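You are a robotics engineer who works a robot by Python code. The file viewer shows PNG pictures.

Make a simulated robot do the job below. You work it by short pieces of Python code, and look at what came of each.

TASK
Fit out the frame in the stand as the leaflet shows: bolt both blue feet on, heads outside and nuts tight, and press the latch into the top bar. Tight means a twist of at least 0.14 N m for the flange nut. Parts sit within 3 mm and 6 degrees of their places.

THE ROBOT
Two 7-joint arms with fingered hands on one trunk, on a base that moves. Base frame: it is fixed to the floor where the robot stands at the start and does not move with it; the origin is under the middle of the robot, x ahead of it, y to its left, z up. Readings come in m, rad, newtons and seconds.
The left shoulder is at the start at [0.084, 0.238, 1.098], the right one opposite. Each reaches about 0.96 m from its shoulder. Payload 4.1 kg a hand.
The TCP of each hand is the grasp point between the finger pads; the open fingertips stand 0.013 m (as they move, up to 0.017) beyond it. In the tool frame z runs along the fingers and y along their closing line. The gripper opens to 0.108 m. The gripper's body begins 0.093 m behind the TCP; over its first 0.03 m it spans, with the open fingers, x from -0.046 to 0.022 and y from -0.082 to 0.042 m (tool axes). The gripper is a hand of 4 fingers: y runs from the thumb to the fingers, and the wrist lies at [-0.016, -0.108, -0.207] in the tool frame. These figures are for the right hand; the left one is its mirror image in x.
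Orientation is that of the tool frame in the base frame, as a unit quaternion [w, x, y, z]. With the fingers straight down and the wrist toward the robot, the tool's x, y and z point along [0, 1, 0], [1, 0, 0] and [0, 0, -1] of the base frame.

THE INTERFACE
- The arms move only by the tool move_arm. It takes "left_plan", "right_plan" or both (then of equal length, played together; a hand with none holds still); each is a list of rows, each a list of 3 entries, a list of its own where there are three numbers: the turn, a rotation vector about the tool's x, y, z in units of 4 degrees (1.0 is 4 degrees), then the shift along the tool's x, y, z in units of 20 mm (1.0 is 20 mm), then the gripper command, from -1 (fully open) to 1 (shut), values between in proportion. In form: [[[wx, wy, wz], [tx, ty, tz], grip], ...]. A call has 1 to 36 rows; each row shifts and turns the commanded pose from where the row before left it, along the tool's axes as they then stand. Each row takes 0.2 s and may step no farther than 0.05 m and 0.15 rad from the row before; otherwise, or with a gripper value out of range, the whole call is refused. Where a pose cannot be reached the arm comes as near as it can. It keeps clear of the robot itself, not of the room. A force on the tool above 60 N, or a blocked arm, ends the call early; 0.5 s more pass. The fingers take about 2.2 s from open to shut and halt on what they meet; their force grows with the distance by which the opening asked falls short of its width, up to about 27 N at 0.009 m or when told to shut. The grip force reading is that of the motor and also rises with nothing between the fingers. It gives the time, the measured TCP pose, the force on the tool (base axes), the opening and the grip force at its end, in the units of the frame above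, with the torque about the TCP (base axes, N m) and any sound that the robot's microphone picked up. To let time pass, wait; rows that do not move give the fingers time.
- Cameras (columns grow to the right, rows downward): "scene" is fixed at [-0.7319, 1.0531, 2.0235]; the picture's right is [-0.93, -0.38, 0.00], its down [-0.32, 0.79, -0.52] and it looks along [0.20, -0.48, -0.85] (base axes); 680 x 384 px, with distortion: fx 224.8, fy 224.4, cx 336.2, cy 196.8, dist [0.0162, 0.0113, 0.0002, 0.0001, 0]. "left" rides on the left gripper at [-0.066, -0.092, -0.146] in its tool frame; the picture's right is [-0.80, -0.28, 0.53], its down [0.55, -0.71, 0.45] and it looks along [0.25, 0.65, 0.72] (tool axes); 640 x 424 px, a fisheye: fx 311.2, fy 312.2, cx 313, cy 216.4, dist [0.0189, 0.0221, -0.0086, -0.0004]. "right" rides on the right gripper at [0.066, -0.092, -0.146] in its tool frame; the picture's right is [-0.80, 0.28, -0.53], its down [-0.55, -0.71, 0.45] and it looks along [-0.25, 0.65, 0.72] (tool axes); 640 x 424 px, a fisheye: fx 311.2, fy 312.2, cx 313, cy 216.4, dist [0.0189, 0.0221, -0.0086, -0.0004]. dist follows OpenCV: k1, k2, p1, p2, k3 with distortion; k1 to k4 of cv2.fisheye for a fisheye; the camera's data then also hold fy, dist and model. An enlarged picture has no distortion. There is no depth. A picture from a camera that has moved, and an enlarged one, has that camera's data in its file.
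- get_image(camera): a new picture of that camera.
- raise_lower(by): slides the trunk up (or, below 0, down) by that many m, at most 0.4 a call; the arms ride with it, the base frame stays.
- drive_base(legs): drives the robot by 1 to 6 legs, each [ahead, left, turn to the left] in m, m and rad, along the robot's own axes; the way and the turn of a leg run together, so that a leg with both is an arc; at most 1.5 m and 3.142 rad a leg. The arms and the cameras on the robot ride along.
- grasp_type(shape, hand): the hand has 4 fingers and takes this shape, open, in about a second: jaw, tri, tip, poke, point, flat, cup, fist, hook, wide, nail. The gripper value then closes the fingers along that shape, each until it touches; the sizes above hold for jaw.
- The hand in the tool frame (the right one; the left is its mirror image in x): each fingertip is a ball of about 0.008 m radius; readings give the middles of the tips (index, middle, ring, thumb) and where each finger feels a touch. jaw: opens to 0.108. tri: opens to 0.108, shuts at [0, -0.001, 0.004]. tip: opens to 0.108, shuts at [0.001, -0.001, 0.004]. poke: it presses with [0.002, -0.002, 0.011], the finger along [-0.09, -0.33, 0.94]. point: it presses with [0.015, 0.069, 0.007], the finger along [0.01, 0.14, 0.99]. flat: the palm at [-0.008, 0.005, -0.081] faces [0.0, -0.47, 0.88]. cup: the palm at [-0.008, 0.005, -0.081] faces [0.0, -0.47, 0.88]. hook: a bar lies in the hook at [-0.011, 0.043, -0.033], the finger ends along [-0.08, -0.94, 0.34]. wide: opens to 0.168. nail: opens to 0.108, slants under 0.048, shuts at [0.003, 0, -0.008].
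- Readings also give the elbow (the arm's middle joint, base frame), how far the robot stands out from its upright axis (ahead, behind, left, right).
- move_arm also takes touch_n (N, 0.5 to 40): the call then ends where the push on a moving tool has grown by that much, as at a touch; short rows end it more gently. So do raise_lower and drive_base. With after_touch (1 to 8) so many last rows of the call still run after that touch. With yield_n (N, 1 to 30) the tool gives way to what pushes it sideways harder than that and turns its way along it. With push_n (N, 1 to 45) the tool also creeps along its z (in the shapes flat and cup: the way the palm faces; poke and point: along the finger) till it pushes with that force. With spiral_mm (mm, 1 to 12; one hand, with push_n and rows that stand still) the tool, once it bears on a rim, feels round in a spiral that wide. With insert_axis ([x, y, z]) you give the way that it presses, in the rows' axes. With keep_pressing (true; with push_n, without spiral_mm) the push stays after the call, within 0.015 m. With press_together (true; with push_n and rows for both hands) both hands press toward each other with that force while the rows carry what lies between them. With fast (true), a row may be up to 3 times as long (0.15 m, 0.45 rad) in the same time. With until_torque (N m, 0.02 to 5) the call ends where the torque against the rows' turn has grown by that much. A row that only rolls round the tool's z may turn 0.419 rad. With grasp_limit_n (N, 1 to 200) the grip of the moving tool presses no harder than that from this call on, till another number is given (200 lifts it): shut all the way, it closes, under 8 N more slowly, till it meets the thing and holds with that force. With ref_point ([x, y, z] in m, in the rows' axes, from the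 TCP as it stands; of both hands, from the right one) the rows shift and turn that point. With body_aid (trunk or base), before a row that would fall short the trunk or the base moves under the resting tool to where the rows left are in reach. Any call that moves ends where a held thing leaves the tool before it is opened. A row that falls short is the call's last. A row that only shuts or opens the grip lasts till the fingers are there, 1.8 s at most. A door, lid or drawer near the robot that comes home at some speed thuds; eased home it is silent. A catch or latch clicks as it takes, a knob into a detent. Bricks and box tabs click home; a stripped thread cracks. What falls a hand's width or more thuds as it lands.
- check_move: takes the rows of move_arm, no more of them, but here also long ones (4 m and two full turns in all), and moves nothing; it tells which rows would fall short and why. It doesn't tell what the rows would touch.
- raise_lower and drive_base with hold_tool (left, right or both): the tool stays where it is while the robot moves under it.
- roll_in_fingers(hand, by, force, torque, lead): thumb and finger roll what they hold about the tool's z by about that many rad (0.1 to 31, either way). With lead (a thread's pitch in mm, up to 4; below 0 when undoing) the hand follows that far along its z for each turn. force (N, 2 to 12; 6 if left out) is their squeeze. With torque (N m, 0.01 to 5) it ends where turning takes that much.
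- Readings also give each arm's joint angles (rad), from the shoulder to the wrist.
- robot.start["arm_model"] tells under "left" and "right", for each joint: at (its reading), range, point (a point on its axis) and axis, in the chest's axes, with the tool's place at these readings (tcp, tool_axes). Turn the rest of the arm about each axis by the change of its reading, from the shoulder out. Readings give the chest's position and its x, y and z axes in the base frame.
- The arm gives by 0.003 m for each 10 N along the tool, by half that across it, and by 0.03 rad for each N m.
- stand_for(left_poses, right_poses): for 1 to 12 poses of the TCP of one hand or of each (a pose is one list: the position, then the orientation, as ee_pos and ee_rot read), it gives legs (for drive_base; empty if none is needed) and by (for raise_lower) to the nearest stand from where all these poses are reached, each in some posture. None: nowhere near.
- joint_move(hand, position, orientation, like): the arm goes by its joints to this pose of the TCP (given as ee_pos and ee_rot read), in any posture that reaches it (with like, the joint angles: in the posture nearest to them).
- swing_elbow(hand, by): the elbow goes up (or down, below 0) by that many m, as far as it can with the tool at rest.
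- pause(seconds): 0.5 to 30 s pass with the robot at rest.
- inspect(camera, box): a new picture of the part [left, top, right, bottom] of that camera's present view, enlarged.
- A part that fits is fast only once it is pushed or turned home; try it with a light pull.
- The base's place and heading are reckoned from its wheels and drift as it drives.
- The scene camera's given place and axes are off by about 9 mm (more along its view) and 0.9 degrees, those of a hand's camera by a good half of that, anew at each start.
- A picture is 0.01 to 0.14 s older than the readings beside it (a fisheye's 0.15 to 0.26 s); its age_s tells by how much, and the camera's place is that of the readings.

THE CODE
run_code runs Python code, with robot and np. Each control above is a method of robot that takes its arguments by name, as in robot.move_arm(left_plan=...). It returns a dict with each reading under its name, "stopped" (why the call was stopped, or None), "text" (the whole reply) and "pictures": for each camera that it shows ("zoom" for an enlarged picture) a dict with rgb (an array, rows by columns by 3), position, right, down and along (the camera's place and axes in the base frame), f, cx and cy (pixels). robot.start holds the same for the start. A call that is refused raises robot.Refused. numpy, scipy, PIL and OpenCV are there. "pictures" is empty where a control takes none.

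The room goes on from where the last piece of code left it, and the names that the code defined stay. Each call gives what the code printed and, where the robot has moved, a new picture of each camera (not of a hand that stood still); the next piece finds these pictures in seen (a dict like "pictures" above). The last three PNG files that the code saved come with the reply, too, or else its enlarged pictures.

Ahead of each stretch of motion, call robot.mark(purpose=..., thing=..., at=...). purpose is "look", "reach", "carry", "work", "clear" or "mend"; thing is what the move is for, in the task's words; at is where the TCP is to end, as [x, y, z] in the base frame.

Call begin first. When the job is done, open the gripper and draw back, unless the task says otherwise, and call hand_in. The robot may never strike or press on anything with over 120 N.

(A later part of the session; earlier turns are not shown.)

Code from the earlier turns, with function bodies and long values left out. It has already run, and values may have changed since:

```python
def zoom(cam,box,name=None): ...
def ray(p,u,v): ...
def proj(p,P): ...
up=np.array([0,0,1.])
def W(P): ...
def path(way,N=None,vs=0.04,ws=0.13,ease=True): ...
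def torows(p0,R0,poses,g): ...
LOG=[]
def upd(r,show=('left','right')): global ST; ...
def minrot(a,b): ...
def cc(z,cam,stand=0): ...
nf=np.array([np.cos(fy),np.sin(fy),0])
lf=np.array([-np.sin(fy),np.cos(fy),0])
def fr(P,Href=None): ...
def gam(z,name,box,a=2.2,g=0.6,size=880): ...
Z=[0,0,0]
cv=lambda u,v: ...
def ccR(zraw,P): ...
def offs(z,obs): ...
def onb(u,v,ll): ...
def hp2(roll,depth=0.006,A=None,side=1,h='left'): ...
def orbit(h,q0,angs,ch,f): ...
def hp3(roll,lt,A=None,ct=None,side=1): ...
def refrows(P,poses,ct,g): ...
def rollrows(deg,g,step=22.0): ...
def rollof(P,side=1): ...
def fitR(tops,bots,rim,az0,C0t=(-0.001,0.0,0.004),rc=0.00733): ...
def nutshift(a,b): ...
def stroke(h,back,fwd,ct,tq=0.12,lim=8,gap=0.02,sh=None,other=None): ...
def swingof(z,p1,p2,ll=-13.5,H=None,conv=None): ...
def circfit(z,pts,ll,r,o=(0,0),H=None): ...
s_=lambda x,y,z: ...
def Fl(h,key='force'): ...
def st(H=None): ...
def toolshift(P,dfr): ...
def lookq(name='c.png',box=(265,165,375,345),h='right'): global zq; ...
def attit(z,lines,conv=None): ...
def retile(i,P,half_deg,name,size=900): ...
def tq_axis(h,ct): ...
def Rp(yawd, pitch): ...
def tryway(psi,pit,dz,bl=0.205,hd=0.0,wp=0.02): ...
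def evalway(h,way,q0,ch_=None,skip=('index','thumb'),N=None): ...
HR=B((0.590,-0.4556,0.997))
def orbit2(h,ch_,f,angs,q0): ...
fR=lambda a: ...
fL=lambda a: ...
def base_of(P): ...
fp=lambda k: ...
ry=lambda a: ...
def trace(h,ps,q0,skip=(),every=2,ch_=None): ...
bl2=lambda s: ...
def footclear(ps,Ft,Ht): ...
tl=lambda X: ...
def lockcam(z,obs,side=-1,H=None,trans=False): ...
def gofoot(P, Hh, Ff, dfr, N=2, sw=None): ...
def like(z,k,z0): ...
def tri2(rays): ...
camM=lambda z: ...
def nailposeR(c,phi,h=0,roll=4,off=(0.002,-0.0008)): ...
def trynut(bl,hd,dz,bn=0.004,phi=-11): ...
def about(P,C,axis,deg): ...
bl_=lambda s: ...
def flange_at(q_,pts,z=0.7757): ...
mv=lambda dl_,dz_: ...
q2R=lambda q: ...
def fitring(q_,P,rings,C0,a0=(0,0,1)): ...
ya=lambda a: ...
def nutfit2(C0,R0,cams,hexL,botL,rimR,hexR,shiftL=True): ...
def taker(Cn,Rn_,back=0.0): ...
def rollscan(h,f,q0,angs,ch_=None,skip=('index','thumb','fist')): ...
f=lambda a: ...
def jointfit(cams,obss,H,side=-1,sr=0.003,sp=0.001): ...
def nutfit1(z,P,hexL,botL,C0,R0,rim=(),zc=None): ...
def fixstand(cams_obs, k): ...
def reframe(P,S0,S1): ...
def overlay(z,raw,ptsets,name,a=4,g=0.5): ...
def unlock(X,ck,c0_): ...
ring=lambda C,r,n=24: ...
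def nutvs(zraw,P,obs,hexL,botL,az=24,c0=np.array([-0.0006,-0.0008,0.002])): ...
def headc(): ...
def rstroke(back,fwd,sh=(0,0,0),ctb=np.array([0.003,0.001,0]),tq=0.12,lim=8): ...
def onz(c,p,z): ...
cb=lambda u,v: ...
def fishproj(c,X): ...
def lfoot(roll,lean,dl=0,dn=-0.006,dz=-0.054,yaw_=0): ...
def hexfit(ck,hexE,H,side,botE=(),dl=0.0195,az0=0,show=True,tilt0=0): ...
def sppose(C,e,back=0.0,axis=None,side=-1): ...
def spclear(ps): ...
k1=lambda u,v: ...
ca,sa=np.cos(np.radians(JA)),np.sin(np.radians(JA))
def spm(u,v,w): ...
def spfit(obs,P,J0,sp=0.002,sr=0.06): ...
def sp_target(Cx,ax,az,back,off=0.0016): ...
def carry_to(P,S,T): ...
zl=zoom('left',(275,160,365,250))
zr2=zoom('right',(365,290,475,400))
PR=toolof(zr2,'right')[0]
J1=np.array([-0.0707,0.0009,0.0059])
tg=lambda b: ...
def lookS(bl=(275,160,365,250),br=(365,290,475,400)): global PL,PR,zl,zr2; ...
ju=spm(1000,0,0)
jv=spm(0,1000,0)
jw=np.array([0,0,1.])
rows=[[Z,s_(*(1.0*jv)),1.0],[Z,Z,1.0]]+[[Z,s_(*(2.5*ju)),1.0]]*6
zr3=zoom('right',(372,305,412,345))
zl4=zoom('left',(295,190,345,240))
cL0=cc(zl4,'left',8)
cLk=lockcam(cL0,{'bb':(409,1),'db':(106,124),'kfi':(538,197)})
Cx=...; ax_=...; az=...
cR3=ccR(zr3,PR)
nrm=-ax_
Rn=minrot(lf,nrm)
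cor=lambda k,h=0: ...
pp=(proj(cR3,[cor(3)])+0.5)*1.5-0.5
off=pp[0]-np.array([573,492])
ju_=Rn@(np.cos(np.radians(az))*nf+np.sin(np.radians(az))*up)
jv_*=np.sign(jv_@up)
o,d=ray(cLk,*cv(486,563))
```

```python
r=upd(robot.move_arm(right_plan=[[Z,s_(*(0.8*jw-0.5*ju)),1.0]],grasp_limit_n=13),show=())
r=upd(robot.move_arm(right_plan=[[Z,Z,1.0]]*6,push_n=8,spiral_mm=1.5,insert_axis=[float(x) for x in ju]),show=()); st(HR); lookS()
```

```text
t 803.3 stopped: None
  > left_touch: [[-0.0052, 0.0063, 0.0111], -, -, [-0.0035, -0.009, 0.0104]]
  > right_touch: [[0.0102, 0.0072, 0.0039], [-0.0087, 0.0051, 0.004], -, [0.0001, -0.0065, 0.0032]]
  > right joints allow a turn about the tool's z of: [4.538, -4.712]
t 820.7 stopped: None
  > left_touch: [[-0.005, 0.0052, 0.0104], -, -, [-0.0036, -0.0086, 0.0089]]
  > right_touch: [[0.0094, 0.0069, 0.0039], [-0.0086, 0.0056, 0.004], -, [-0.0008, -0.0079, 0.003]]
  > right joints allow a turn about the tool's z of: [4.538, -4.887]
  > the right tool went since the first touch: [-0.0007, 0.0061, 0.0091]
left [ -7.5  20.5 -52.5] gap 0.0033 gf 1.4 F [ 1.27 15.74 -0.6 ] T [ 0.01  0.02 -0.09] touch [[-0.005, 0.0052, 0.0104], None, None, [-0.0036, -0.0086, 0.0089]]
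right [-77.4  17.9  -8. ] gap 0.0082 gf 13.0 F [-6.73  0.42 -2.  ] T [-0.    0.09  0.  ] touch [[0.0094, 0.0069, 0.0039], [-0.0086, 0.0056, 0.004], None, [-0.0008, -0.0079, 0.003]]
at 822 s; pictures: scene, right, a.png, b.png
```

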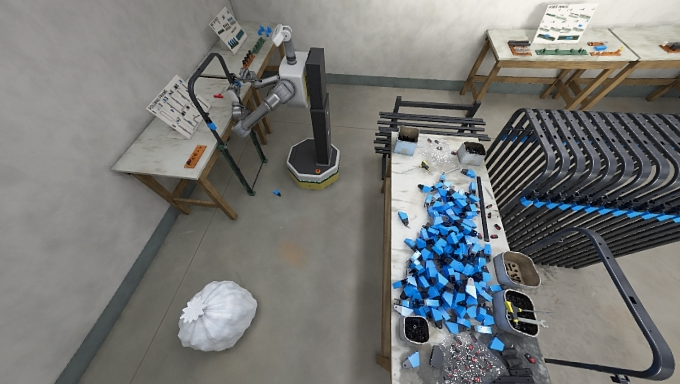

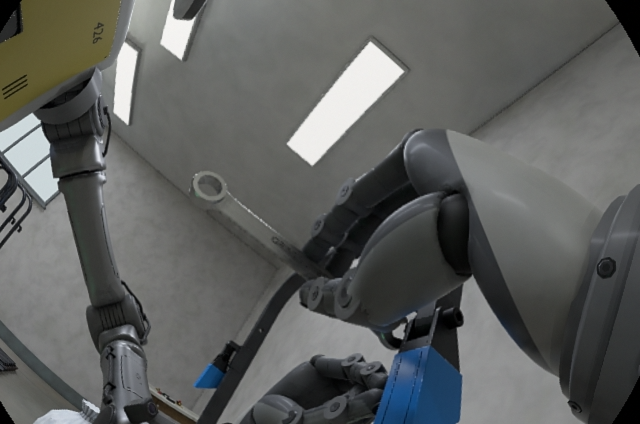

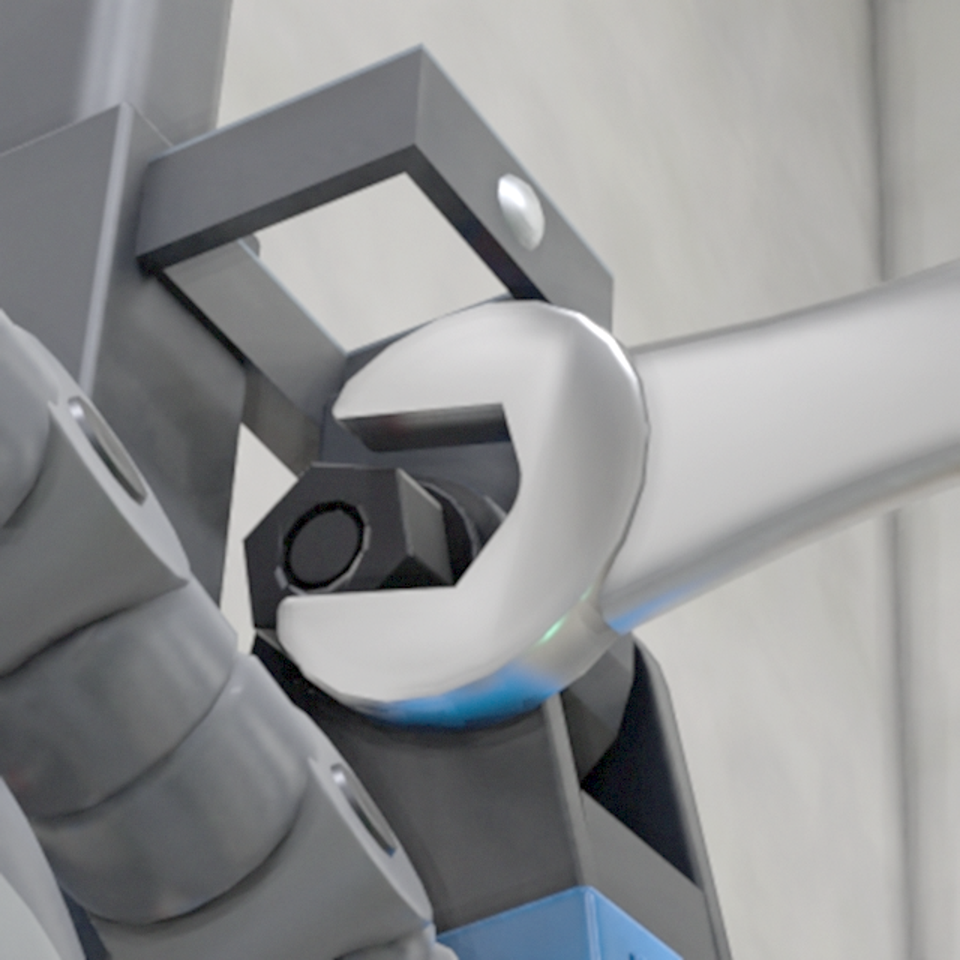

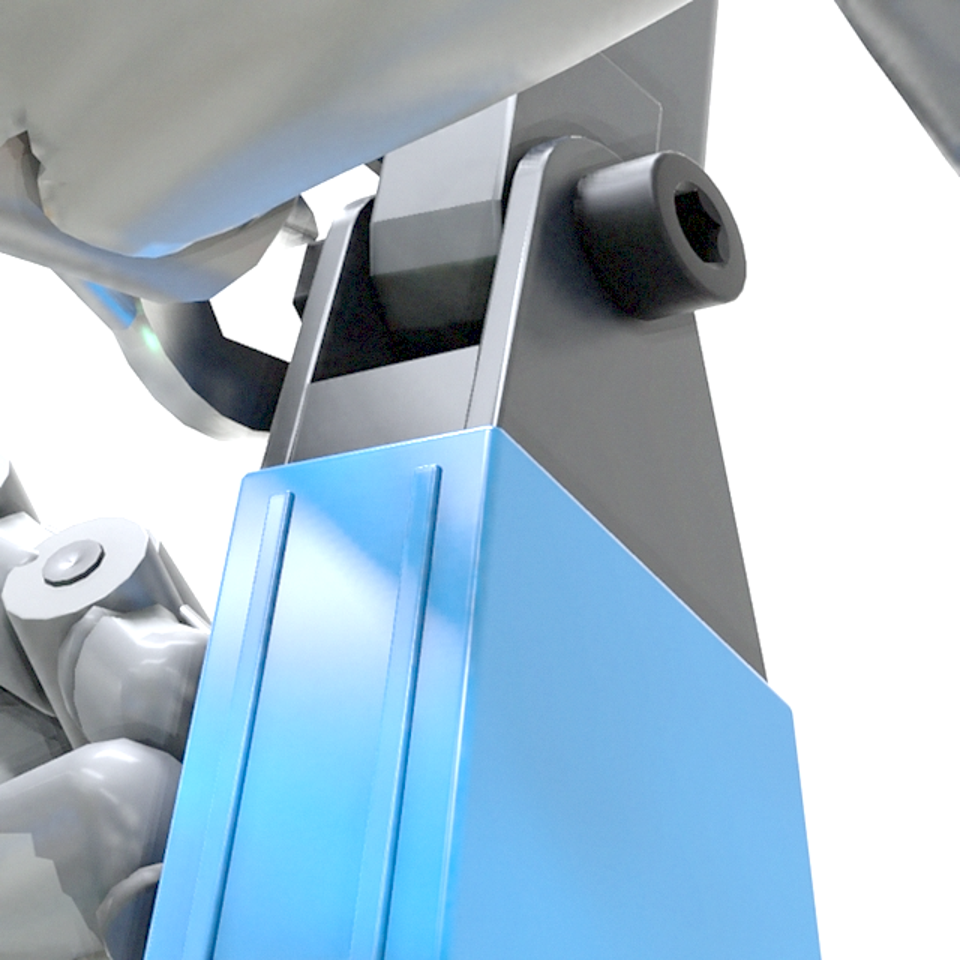

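```python
cL0=cc(zl,'left',8); cLk=lockcam(cL0,{'b':(421,44),'bb':(414,144),'db':(136,255),'stfi':(123,102)})
Cx,ax_,az=hexfit(cLk,[(314,462),(398,469),(407,556),(253,629),(244,540)],HR,-1,botE=[(443,503)],tilt0=-7)
cR2=ccR(zr2,PR); nrm=-ax_; Rn=minrot(lf,nrm)
def nudge(c,X,p):
    d0=ray(c,*cv(*p))[1]; d1=X-c['position']; Rm=minrot(d0,d1/np.linalg.norm(d1)); q=dict(c)
    for a in ('right','down','along'): q[a]=Rm@c[a]
    return q
cRk=nudge(cR2,cor(3),(294,299))
obs=[(cLk,(334,417),spm(10.2,6.9,2.5)),(cLk,(503,403),spm(-3.75,6.65,2.5)),(cLk,(457,587),spm(-3.75,-6.65,2.5)),(cLk,(285,598),spm(10.2,-6.9,2.5)),(cLk,(372,448),spm(10.2,6.9,-2.5)),(cRk,(223,337),spm(-3.75,-6.65,-2.5))]
Cs,Rsp=spfit(obs,PR,J1,sp=0.004,sr=0.1)
ju_=Rn@(np.cos(np.radians(az))*nf+np.sin(np.radians(az))*up); jv_=np.cross(ju_,nrm); jv_*=np.sign(jv_@up)
for nm,m in (('tipA far',(10.2,6.9,-2.5)),('tipB far',(10.2,-6.9,-2.5)),('th1 far',(-3.75,6.65,-2.5)),('th3 far',(-3.75,-6.65,-2.5)),('throat far',(-7,0,-2.5))):
    Y=Cs+Rsp@spm(*m); print(nm,'u,v,w',(np.array([(Y-Cx)@a for a in (ju_,jv_,nrm)])*1e3).round(1),'frame',fr(Y,HR))
r=upd(robot.pause(seconds=0.5),show=()); st(HR)
c=robot.get_image(camera='left')['pictures']['left']; z5=zoom('left',(330,150,540,360)); gam(z5,'c.png',[0,0,640,640],a=1.6,g=0.6,size=960)
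```

```text
res [0.12 0.3  0.34 0.4 ] rot [ 0.04 -0.11 -0.09] shift [-1.   0.1  1. ]
hex end [ 0.2 19.5 -2.7] tilt about n -6.6, about up -0.9, corner at 23.9 res 1.4
res [0.15 0.14 0.12 0.19 0.16 0.36] seat in tool [-65.4  -6.8   3.2] rot [ 3.1 -0.6  6.9] | seat [-12.2  22.7  -6.7] jaw angle 16.5 normal [ 0.012  0.995 -0.103]
tipA far u,v,w [-1.9  7.3  0.9] frame [-4.4 21.2  3. ]
tipB far u,v,w [-3.6 -6.4  1.1] frame [ -0.5  19.8 -10.1]
th1 far u,v,w [-15.7   8.8   0.8] frame [-17.7  20.8  -1.2]
th3 far u,v,w [-17.4  -4.4   1. ] frame [-13.9  19.5 -13.8]
throat far u,v,w [-19.8   2.6   0.9] frame [-18.9  20.1  -8.4]
t 825.6 stopped: None
  > left_touch: [[-0.0039, 0.0057, 0.0109], -, -, [-0.0035, -0.0088, 0.009]]
  > right_touch: [[0.0105, 0.0075, 0.0042], [-0.0072, 0.0047, 0.0037], -, [-0.0013, -0.008, 0.0029]]
left [ -7.8  20.3 -52.2] gap 0.0047 gf 2.5 F [ 0.32 14.96 -0.2 ] T [-0.05 -0.01 -0.07] touch [[-0.0039, 0.0057, 0.0109], None, None, [-0.0035, -0.0088, 0.009]]
right [-77.2  17.8  -8. ] gap 0.008 gf 12.8 F [-4.89 -0.4  -2.  ] T [0.   0.08 0.  ] touch [[0.0105, 0.0075, 0.0042], [-0.0072, 0.0047, 0.0037], None, [-0.0013, -0.008, 0.0029]]
at 826 s; pictures: scene, c.png
```

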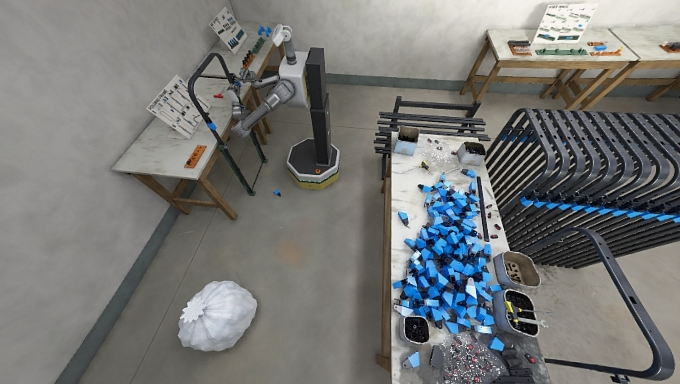

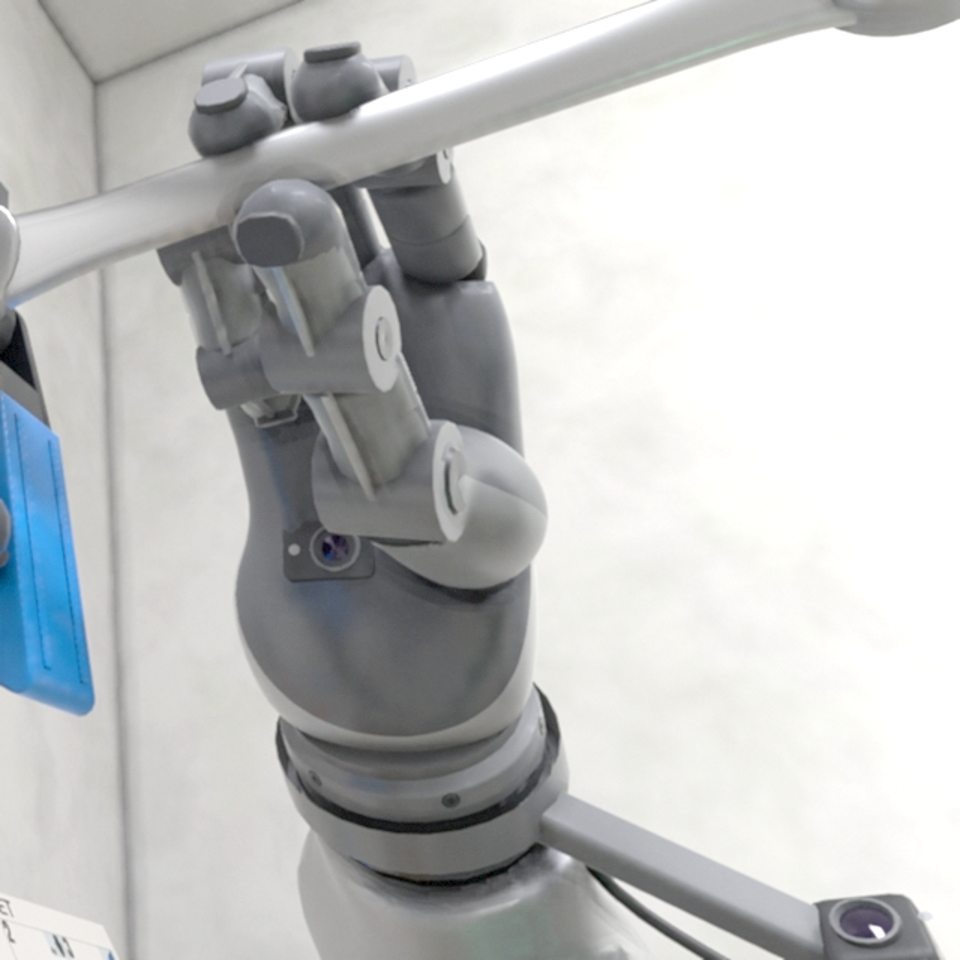

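```python
robot.mark(purpose='mend',thing='spanner',at=base_of(PR[0]-0.004*nf))
r=upd(robot.move_arm(right_plan=[[Z,s_(2.0,-0.3,0),1.0]]*2),show=()); st(HR)
for L in LOG:
    for h in ('left','right'):
        t=L.get(h+'_touch')
        if t and t[0] and t[3] and L.get('t',0)<612 and L.get('t',0)>225:
            d=np.array(t[0])-np.array(t[3])
            if 0.010<np.linalg.norm(d)<0.019 and h=='right': print(L['t'],h[0],'%.1f'%(np.linalg.norm(d[:2])*1e3),'z %.1f %.1f'%(t[0][2]*1e3,t[3][2]*1e3),L.get(h+'_finger_gap'),L.get(h+'_grip_force'),W(L[h+'_ee_pos']).round(2) if h+'_ee_pos' in L else '')
```

```text
t 827.0 stopped: None
  > left_touch: [[-0.0046, 0.005, 0.0103], -, -, [-0.0046, -0.0075, 0.0112]]
  > right_touch: [[0.0101, 0.0071, 0.0035], [-0.0092, 0.0064, 0.0042], -, [-0.0007, -0.0073, 0.0032]]
  > right joints allow a turn about the tool's z of: [4.538, -4.887]
left [ -7.6  20.1 -52.4] gap 0.0049 gf 1.8 F [ 0.28 15.91 -0.4 ] T [-0.03 -0.06 -0.08] touch [[-0.0046, 0.005, 0.0103], None, None, [-0.0046, -0.0075, 0.0112]]
right [-79.   18.6 -10. ] gap 0.0069 gf 13.5 F [-0.17  0.15 -0.4 ] T [-0.04  0.   -0.02] touch [[0.0101, 0.0071, 0.0035], [-0.0092, 0.0064, 0.0042], None, [-0.0007, -0.0073, 0.0032]]
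230.4 r 14.6 z -6.0 -4.8 0.0104 4.2 [0.72 0.17 0.77]
231.7 r 12.6 z -0.2 -1.1 0.0067 2.9 [0.72 0.16 0.79]
233.1 r 14.2 z 0.7 -0.1 0.0042 3.2 [0.72 0.15 0.79]
299.9 r 13.4 z 7.0 3.6 0.0082 4.9 [0.5  0.01 1.  ]
300.8 r 14.8 z 6.9 2.8 0.0076 2.6 [0.5  0.02 1.  ]
305.5 r 13.1 z 4.8 4.0 0.0065 2.7 [0.58 0.02 0.99]
308.0 r 13.2 z 4.6 4.7 0.0073 2.7 [0.57 0.03 0.99]
311.6 r 11.1 z 5.3 3.4 0.0068 2.7 [0.57 0.03 1.  ]
312.9 r 10.9 z 6.2 3.6 0.0069 2.8 [0.57 0.03 0.99]
325.7 r 10.3 z 5.3 4.0 0.0046 2.2 [0.57 0.03 1.  ]
337.2 r 10.1 z 5.3 3.4 0.0056 1.5 [0.57 0.03 1.  ]
353.0 r 14.7 z 2.7 2.9 0.0169 6.2 [0.58 0.03 1.  ]
356.9 r 13.4 z 2.3 3.7 0.0163 6.0 [0.58 0.03 1.  ]
359.3 r 12.8 z 3.0 3.1 0.0163 5.7 [0.58 0.03 1.  ]
366.4 r 13.9 z 4.4 3.3 0.0163 6.3 [0.58 0.03 1.  ]
370.6 r 12.8 z 4.4 3.3 0.0121 5.9 [0.58 0.03 1.  ]
371.1 r 14.5 z 3.8 4.3 0.0143 6.4 [0.58 0.03 0.99]
432.3 r 10.6 z 8.2 5.3 0.0124 8.4 [0.58 0.03 1.  ]
434.2 r 10.9 z 8.5 7.4 0.0124 8.1 [0.57 0.03 1.  ]
444.6 r 16.3 z 5.9 8.9 0.0141 5.2 [0.58 0.04 0.99]
445.3 r 18.3 z 6.9 9.9 0.0136 4.7 [0.58 0.04 0.99]
446.7 r 13.0 z 8.4 6.0 0.0134 5.2 [0.58 0.03 0.99]
453.8 r 12.8 z 11.1 9.1 0.0039 0.1 [0.57 0.03 0.99]
455.2 r 13.4 z 10.9 9.6 0.0031 0.1 [0.57 0.03 0.99]
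502.2 r 11.4 z 4.4 2.1 0.0031 4.8 [0.72 0.2  0.8 ]
512.4 r 9.8 z -1.3 1.0 0.0033 5.9 [ 0.5  -0.58  1.03]
595.3 r 15.5 z -3.4 -4.4 0.0107 4.8 [0.72 0.18 0.77]
596.5 r 14.3 z -1.3 -0.6 0.0075 5.2 [0.72 0.18 0.79]
601.1 r 14.5 z -1.2 -0.9 0.0037 4.8 [0.47 0.02 1.01]
604.0 r 15.0 z -0.8 -0.8 0.0037 4.5 [ 0.48 -0.41  1.01]
607.4 r 15.3 z -0.9 -1.3 0.0037 5.0 [ 0.48 -0.42  1.01]
609.1 r 14.2 z -0.9 -1.0 0.0037 4.9 [ 0.48 -0.42  1.01]
611.4 r 14.7 z -0.7 -0.7 0.0037 5.6 [ 0.48 -0.42  1.01]
at 827 s; pictures: scene
```

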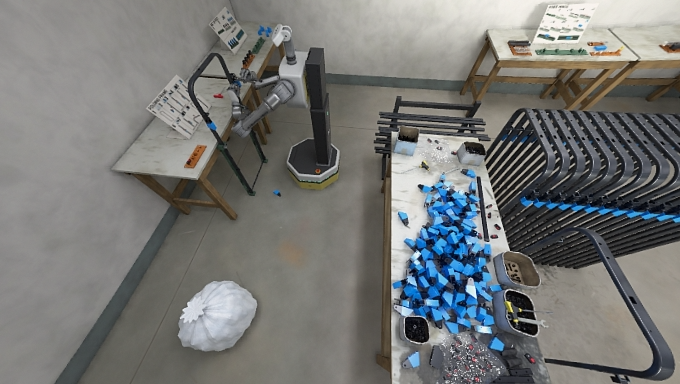

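```python
lookS(br=(355,285,445,375))
```

```text
at 831 s; pictures: a.png, b.png
```

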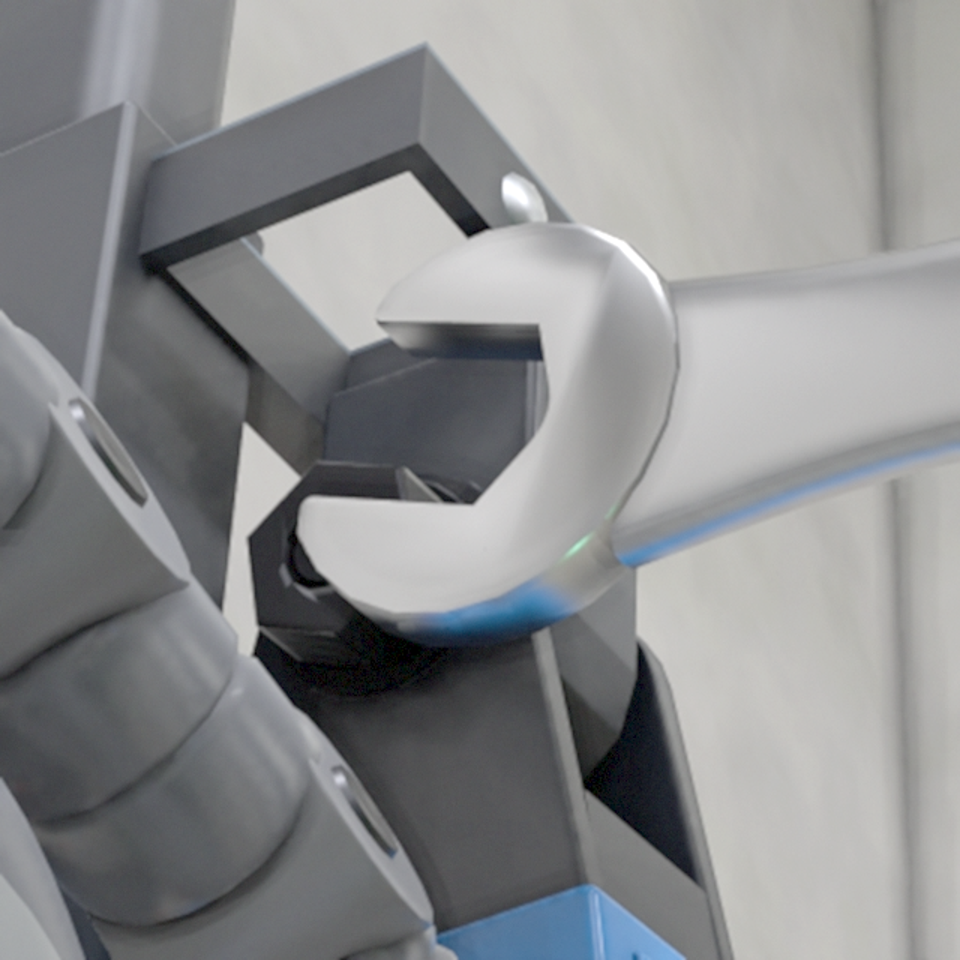

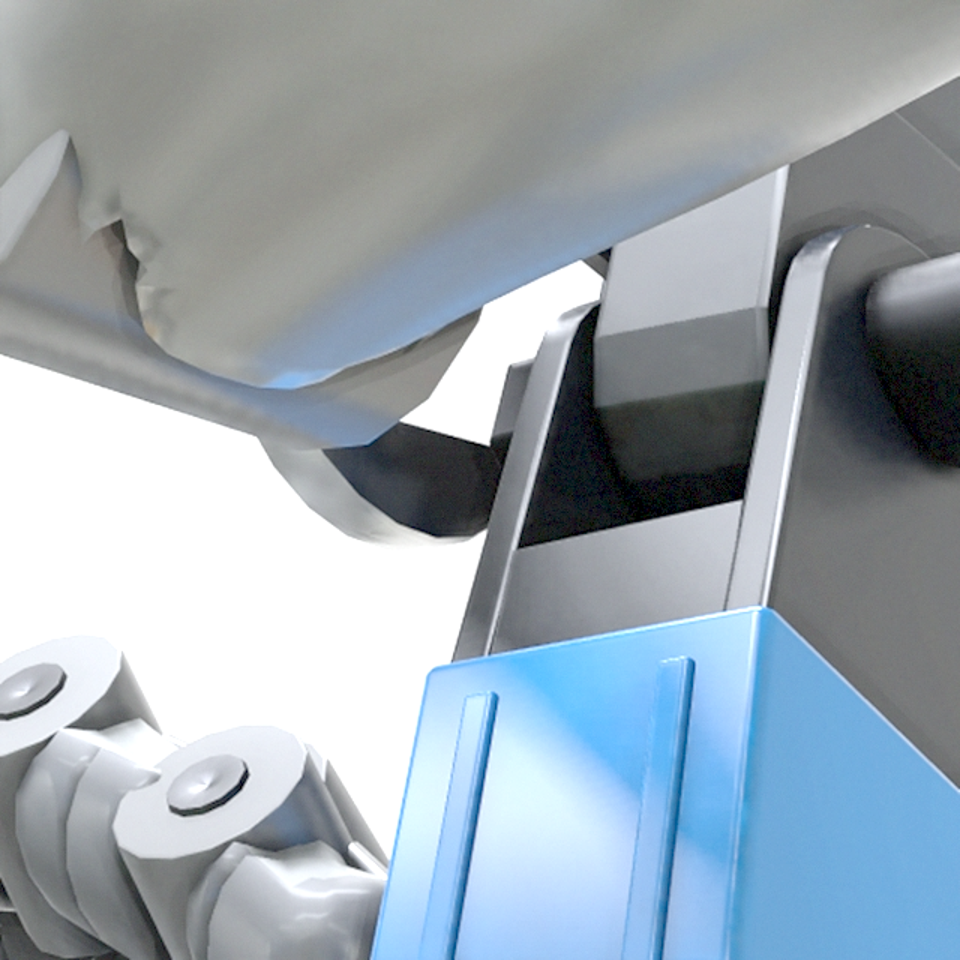

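```python
def nutframe():
    global nrm,Rn,ju_,jv_
    nrm=-ax_*np.sign(-ax_@lf); Rn=minrot(lf,nrm); ju_=Rn@(np.cos(np.radians(az))*nf+np.sin(np.radians(az))*up); jv_=np.cross(ju_,nrm); jv_*=np.sign(jv_@up)
def spshow(Cs,Rsp):
    for nm,m in (('tipA near',(10.2,6.9,2.5)),('tipB near',(10.2,-6.9,2.5)),('seat near',(0,0,2.5))):
        Y=Cs+Rsp@spm(*m); print('  ',nm,'u,v,w',(np.array([(Y-Cx)@a for a in (ju_,jv_,nrm)])*1e3).round(1))
    j=Rsp@ju; print('   lead angle %.1f'%np.degrees(np.arctan2(-j@jv_,j@ju_)),'pitch %.1f'%np.degrees(np.arcsin(j@nrm)),'roll %.1f'%np.degrees(np.arcsin((Rsp@jv)@nrm)))
cL0=cc(zl,'left',8); cLk=lockcam(cL0,{'b':(426,43),'bb':(419,143),'db':(139,254),'stfi':(127,100)})
Cx,ax_,az=hexfit(cLk,[(319,460),(402,467),(257,627),(248,539)],HR,-1,tilt0=-6.6); nutframe()
cR2=ccR(zr2,PR); cRk=nudge(cR2,cor(2),(508,364)); print((proj(cRk,[cor(3)])+0.5)*1.5-0.5,'(489,447)')
obs=[(cLk,(377,321),spm(10.2,6.9,2.5)),(cLk,(539,325),spm(-3.75,6.65,2.5)),(cLk,(473,504),spm(-3.75,-6.65,2.5)),(cLk,(305,496),spm(10.2,-6.9,2.5)),(cLk,(414,355),spm(10.2,6.9,-2.5)),(cRk,(400,423),spm(-3.75,-6.65,-2.5))]
Cs,Rsp=spfit(obs,PR,J1,sp=0.004,sr=0.1); spshow(Cs,Rsp)
```

```text
res [0.11 0.31 0.26 0.43] rot [ 0.02 -0.06 -0.08] shift [-0.6  0.1  1. ]
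hex end [ 0.3 19.4 -2.6] tilt about n -7.2, about up 0.0, corner at 23.5 res 1.0
[[489.4822 441.8377]] (489,447)
res [0.14 0.24 0.22 0.06 0.13 0.71] seat in tool [-65.7   0.3   5. ] rot [1.8 0.5 0.2] | seat [-13.9  23.2  -0.7] jaw angle 23.3 normal [-0.004  0.997 -0.082]
   tipA near u,v,w [-1.9 14.8  5.6]
   tipB near u,v,w [-1.9  1.   6.3]
   seat near u,v,w [-12.1   7.9   6. ]
   lead angle 0.1 pitch -0.4 roll -2.6
at 831 s; pictures: none, as the robot has not moved
```

```python
def sptgt(u,v,w,lead=0.0):
    j=np.cos(np.radians(lead))*ju_-np.sin(np.radians(lead))*jv_; vv=np.sin(np.radians(lead))*ju_+np.cos(np.radians(lead))*jv_
    xh=-ca*j+sa*vv; return Cx+1e-3*(u*ju_+v*jv_+(w-2.5)*nrm),np.stack([xh,np.cross(nrm,xh),nrm],1)
P1=carry_to(PR,(Cs,Rsp),sptgt(-9,5,7.0)); P2=carry_to(PR,(Cs,Rsp),sptgt(-2,0,6.8))
robot.mark(purpose='mend',thing='spanner',at=base_of(P2[0]))
r=upd(robot.move_arm(right_plan=torows(PR[0],PR[1],path([PR,P1,P2],N=5)+[P2],1.0)),show=()); st(HR); lookS(br=(355,285,445,375))
```

```text
t 833.0 stopped: None
  > left_touch: [[-0.004, 0.0045, 0.0094], -, -, [-0.0043, -0.0072, 0.0087]]
  > right_touch: [[0.0095, 0.0058, 0.0039], [-0.01, 0.006, 0.0039], -, [-0.0008, -0.0074, 0.003]]
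  > right joints allow a turn about the tool's z of: [4.538, -4.712]
left [ -7.4  20.3 -52.3] gap 0.0041 gf 2.8 F [-0.9  15.41 -0.1 ] T [-0.   -0.05 -0.1 ] touch [[-0.004, 0.0045, 0.0094], None, None, [-0.0043, -0.0072, 0.0087]]
right [-67.5  20.1 -13.5] gap 0.0085 gf 13.2 F [ 0.79 -0.53 -1.  ] T [ 0.01 -0.   -0.03] touch [[0.0095, 0.0058, 0.0039], [-0.01, 0.006, 0.0039], None, [-0.0008, -0.0074, 0.003]]
at 834 s; pictures: scene, right, a.png, b.png
```

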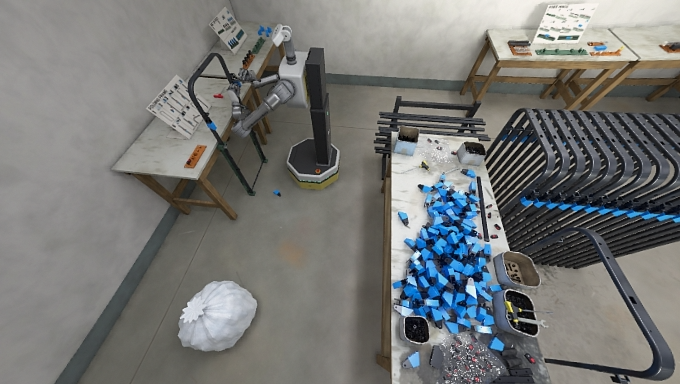

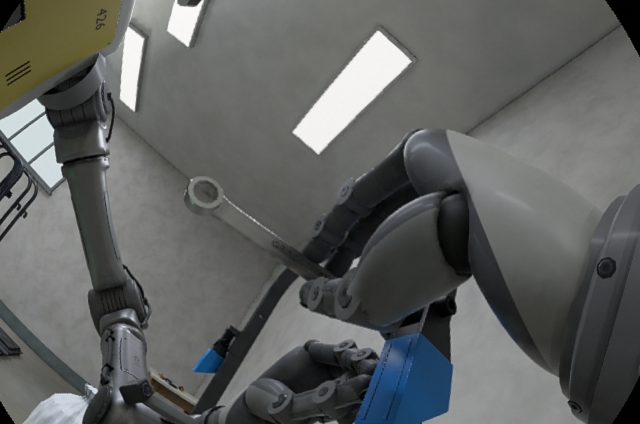

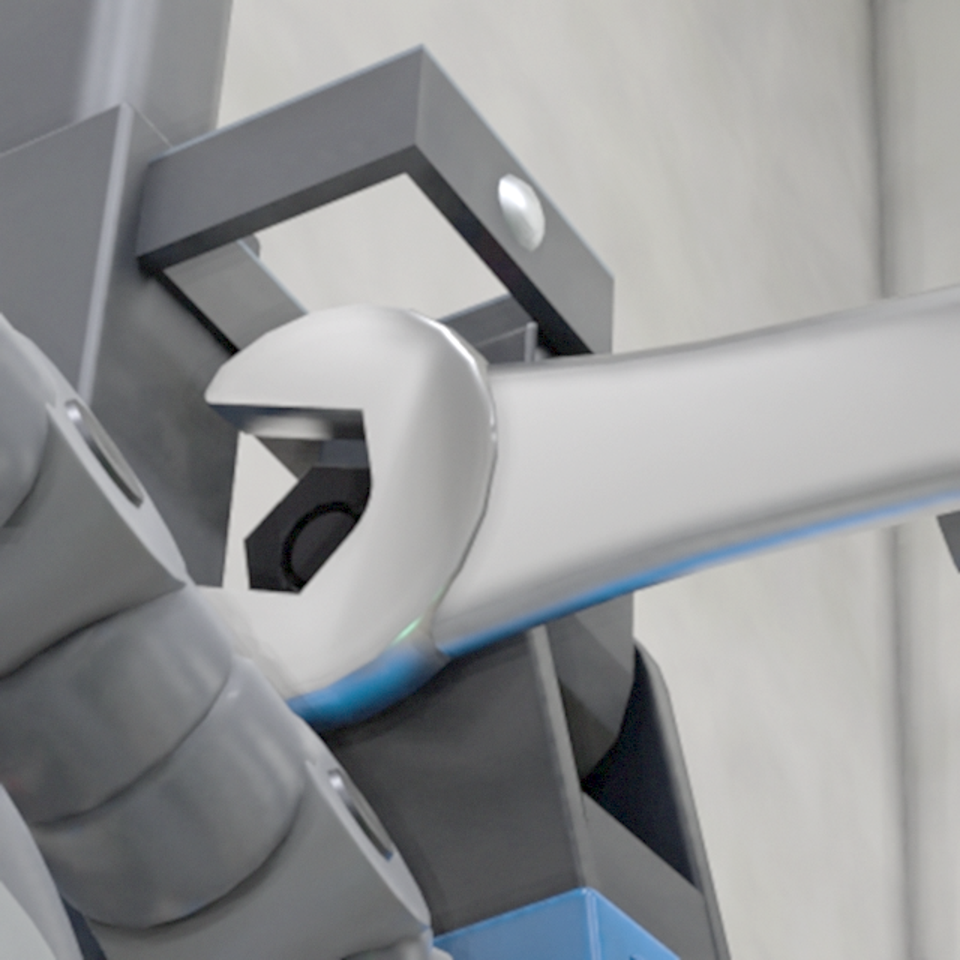

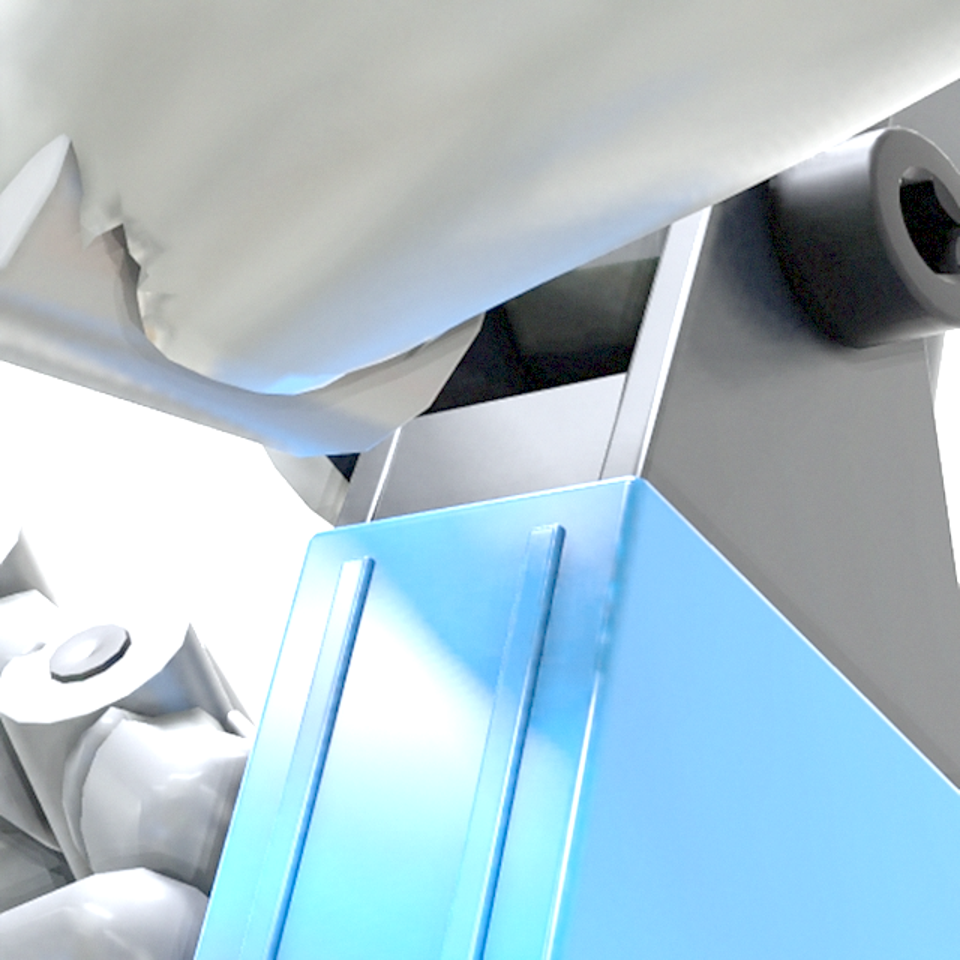

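```python
cL0=cc(zl,'left',8); cLk=lockcam(cL0,{'b':(421,44),'bb':(414,145),'db':(136,255),'stfi':(123,102)})
print((proj(cLk,[cor(1),cor(0)])+0.5)*1.5-0.5,'(313,465),(244,540)')
cLk=nudge(cLk,cor(1),(313,465)); print((proj(cLk,[cor(0)])+0.5)*1.5-0.5)
J2=np.array([-0.0657,0.0003,0.005])
obs=[(cLk,(207,404),spm(10.2,6.9,2.5)),(cLk,(362,410),spm(-3.75,6.65,2.5)),(cLk,(299,592),spm(-3.75,-6.65,2.5)),(cLk,(246,434),spm(10.2,6.9,-2.5))]
Cs,Rsp=spfit(obs,PR,J2,sp=0.001,sr=0.05); spshow(Cs,Rsp)
```

```text
res [0.13 0.36 0.35 0.39] rot [ 0.01 -0.11 -0.08] shift [-1.   0.3  1.1]
[[314.5622 461.4836]
 [243.7184 539.9875]] (313,465),(244,540)
[[242.1198 543.4451]]
res [0.15 0.04 0.03 0.15] seat in tool [-66.4   0.    5.3] rot [1.5 0.2 1.4] | seat [-2.2 24.9 -4. ] jaw angle 22.0 normal [ 0.013  0.993 -0.119]
   tipA near u,v,w [7.8 7.  8. ]
   tipB near u,v,w [ 7.5 -6.8  8. ]
   seat near u,v,w [-2.5  0.3  8.1]
   lead angle 1.4 pitch -0.4 roll -0.2
at 834 s; pictures: none, as the robot has not moved
```

```python
Ps=[carry_to(PR,(Cs,Rsp),sptgt(-2.3,0.0,w)) for w in (7.3,6.3,5.3,4.3,3.3)]
robot.mark(purpose='work',thing='flange nut',at=base_of(Ps[-1][0]))
r=upd(robot.move_arm(right_plan=torows(PR[0],PR[1],Ps+[Ps[-1]],1.0)),show=()); st(HR); lookS(br=(180,170,420,410))
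```

```text
t 836.0 stopped: None
  > left_touch: [[-0.0042, 0.0043, 0.0088], -, -, [-0.0038, -0.0087, 0.0105]]
  > right_touch: [[0.01, 0.0062, 0.0042], [-0.0102, 0.0057, 0.0036], -, [0.0002, -0.0074, 0.0036]]
  > right joints allow a turn about the tool's z of: [4.538, -4.887]
left [ -7.7  20.2 -52.6] gap 0.005 gf 2.9 F [-0.25 15.12 -0.4 ] T [ 0.04 -0.03 -0.13] touch [[-0.0042, 0.0043, 0.0088], None, None, [-0.0038, -0.0087, 0.0105]]
right [-67.3  14.  -13.6] gap 0.0082 gf 13.0 F [-0.32  0.71 -0.9 ] T [-0.    0.02  0.04] touch [[0.01, 0.0062, 0.0042], [-0.0102, 0.0057, 0.0036], None, [0.0002, -0.0074, 0.0036]]
at 837 s; pictures: scene, right, a.png, b.png
```

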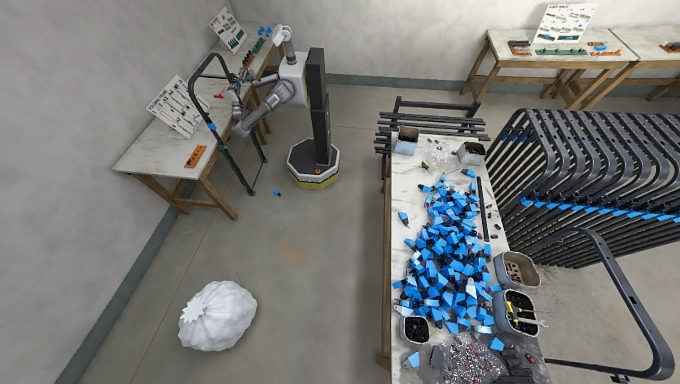

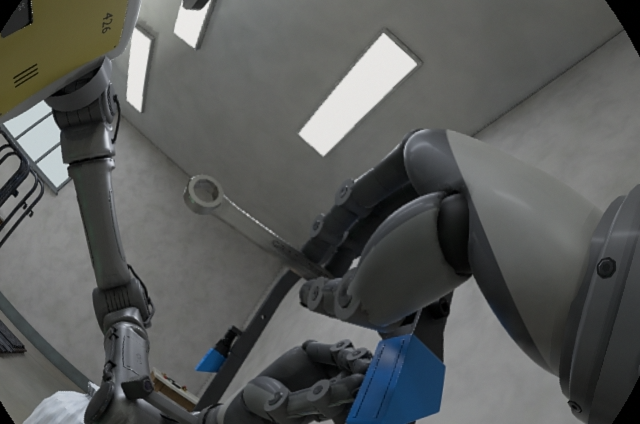

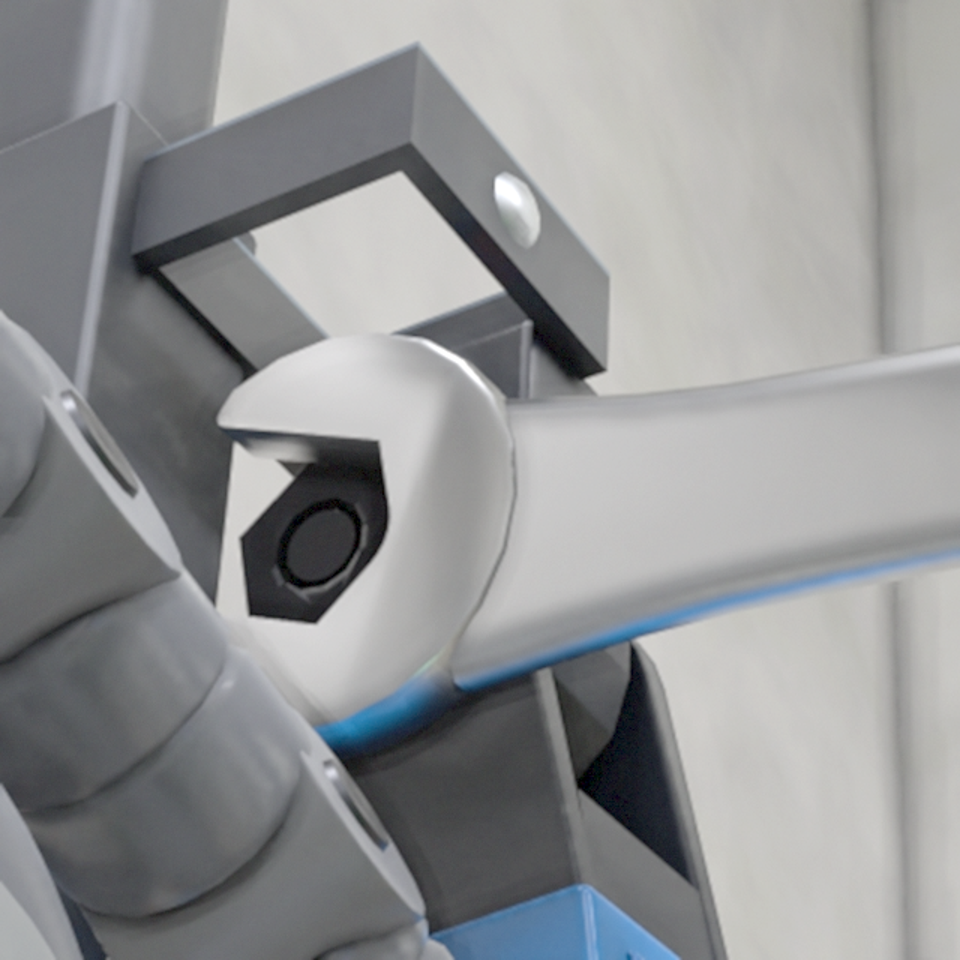

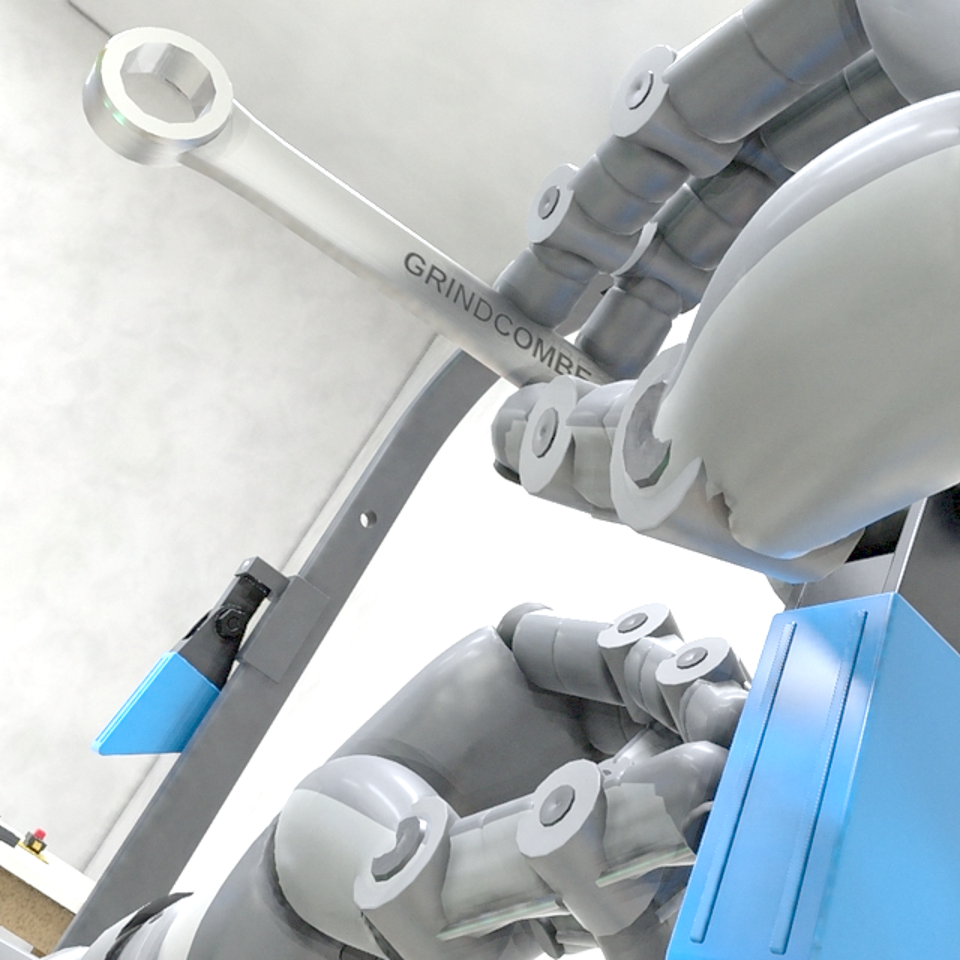

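```python
zl4=zoom('left',(285,185,335,235)); gam(zl4,'a.png',[130,150,450,470],a=5,g=0.5,size=960)
zr3=zoom('right',(170,165,270,265)); zr4=zoom('right',(360,300,410,350)); gam(zr4,'b.png',[0,0,640,640],a=2.2,g=0.55,size=960)
```

```text
at 841 s; pictures: a.png, b.png
```

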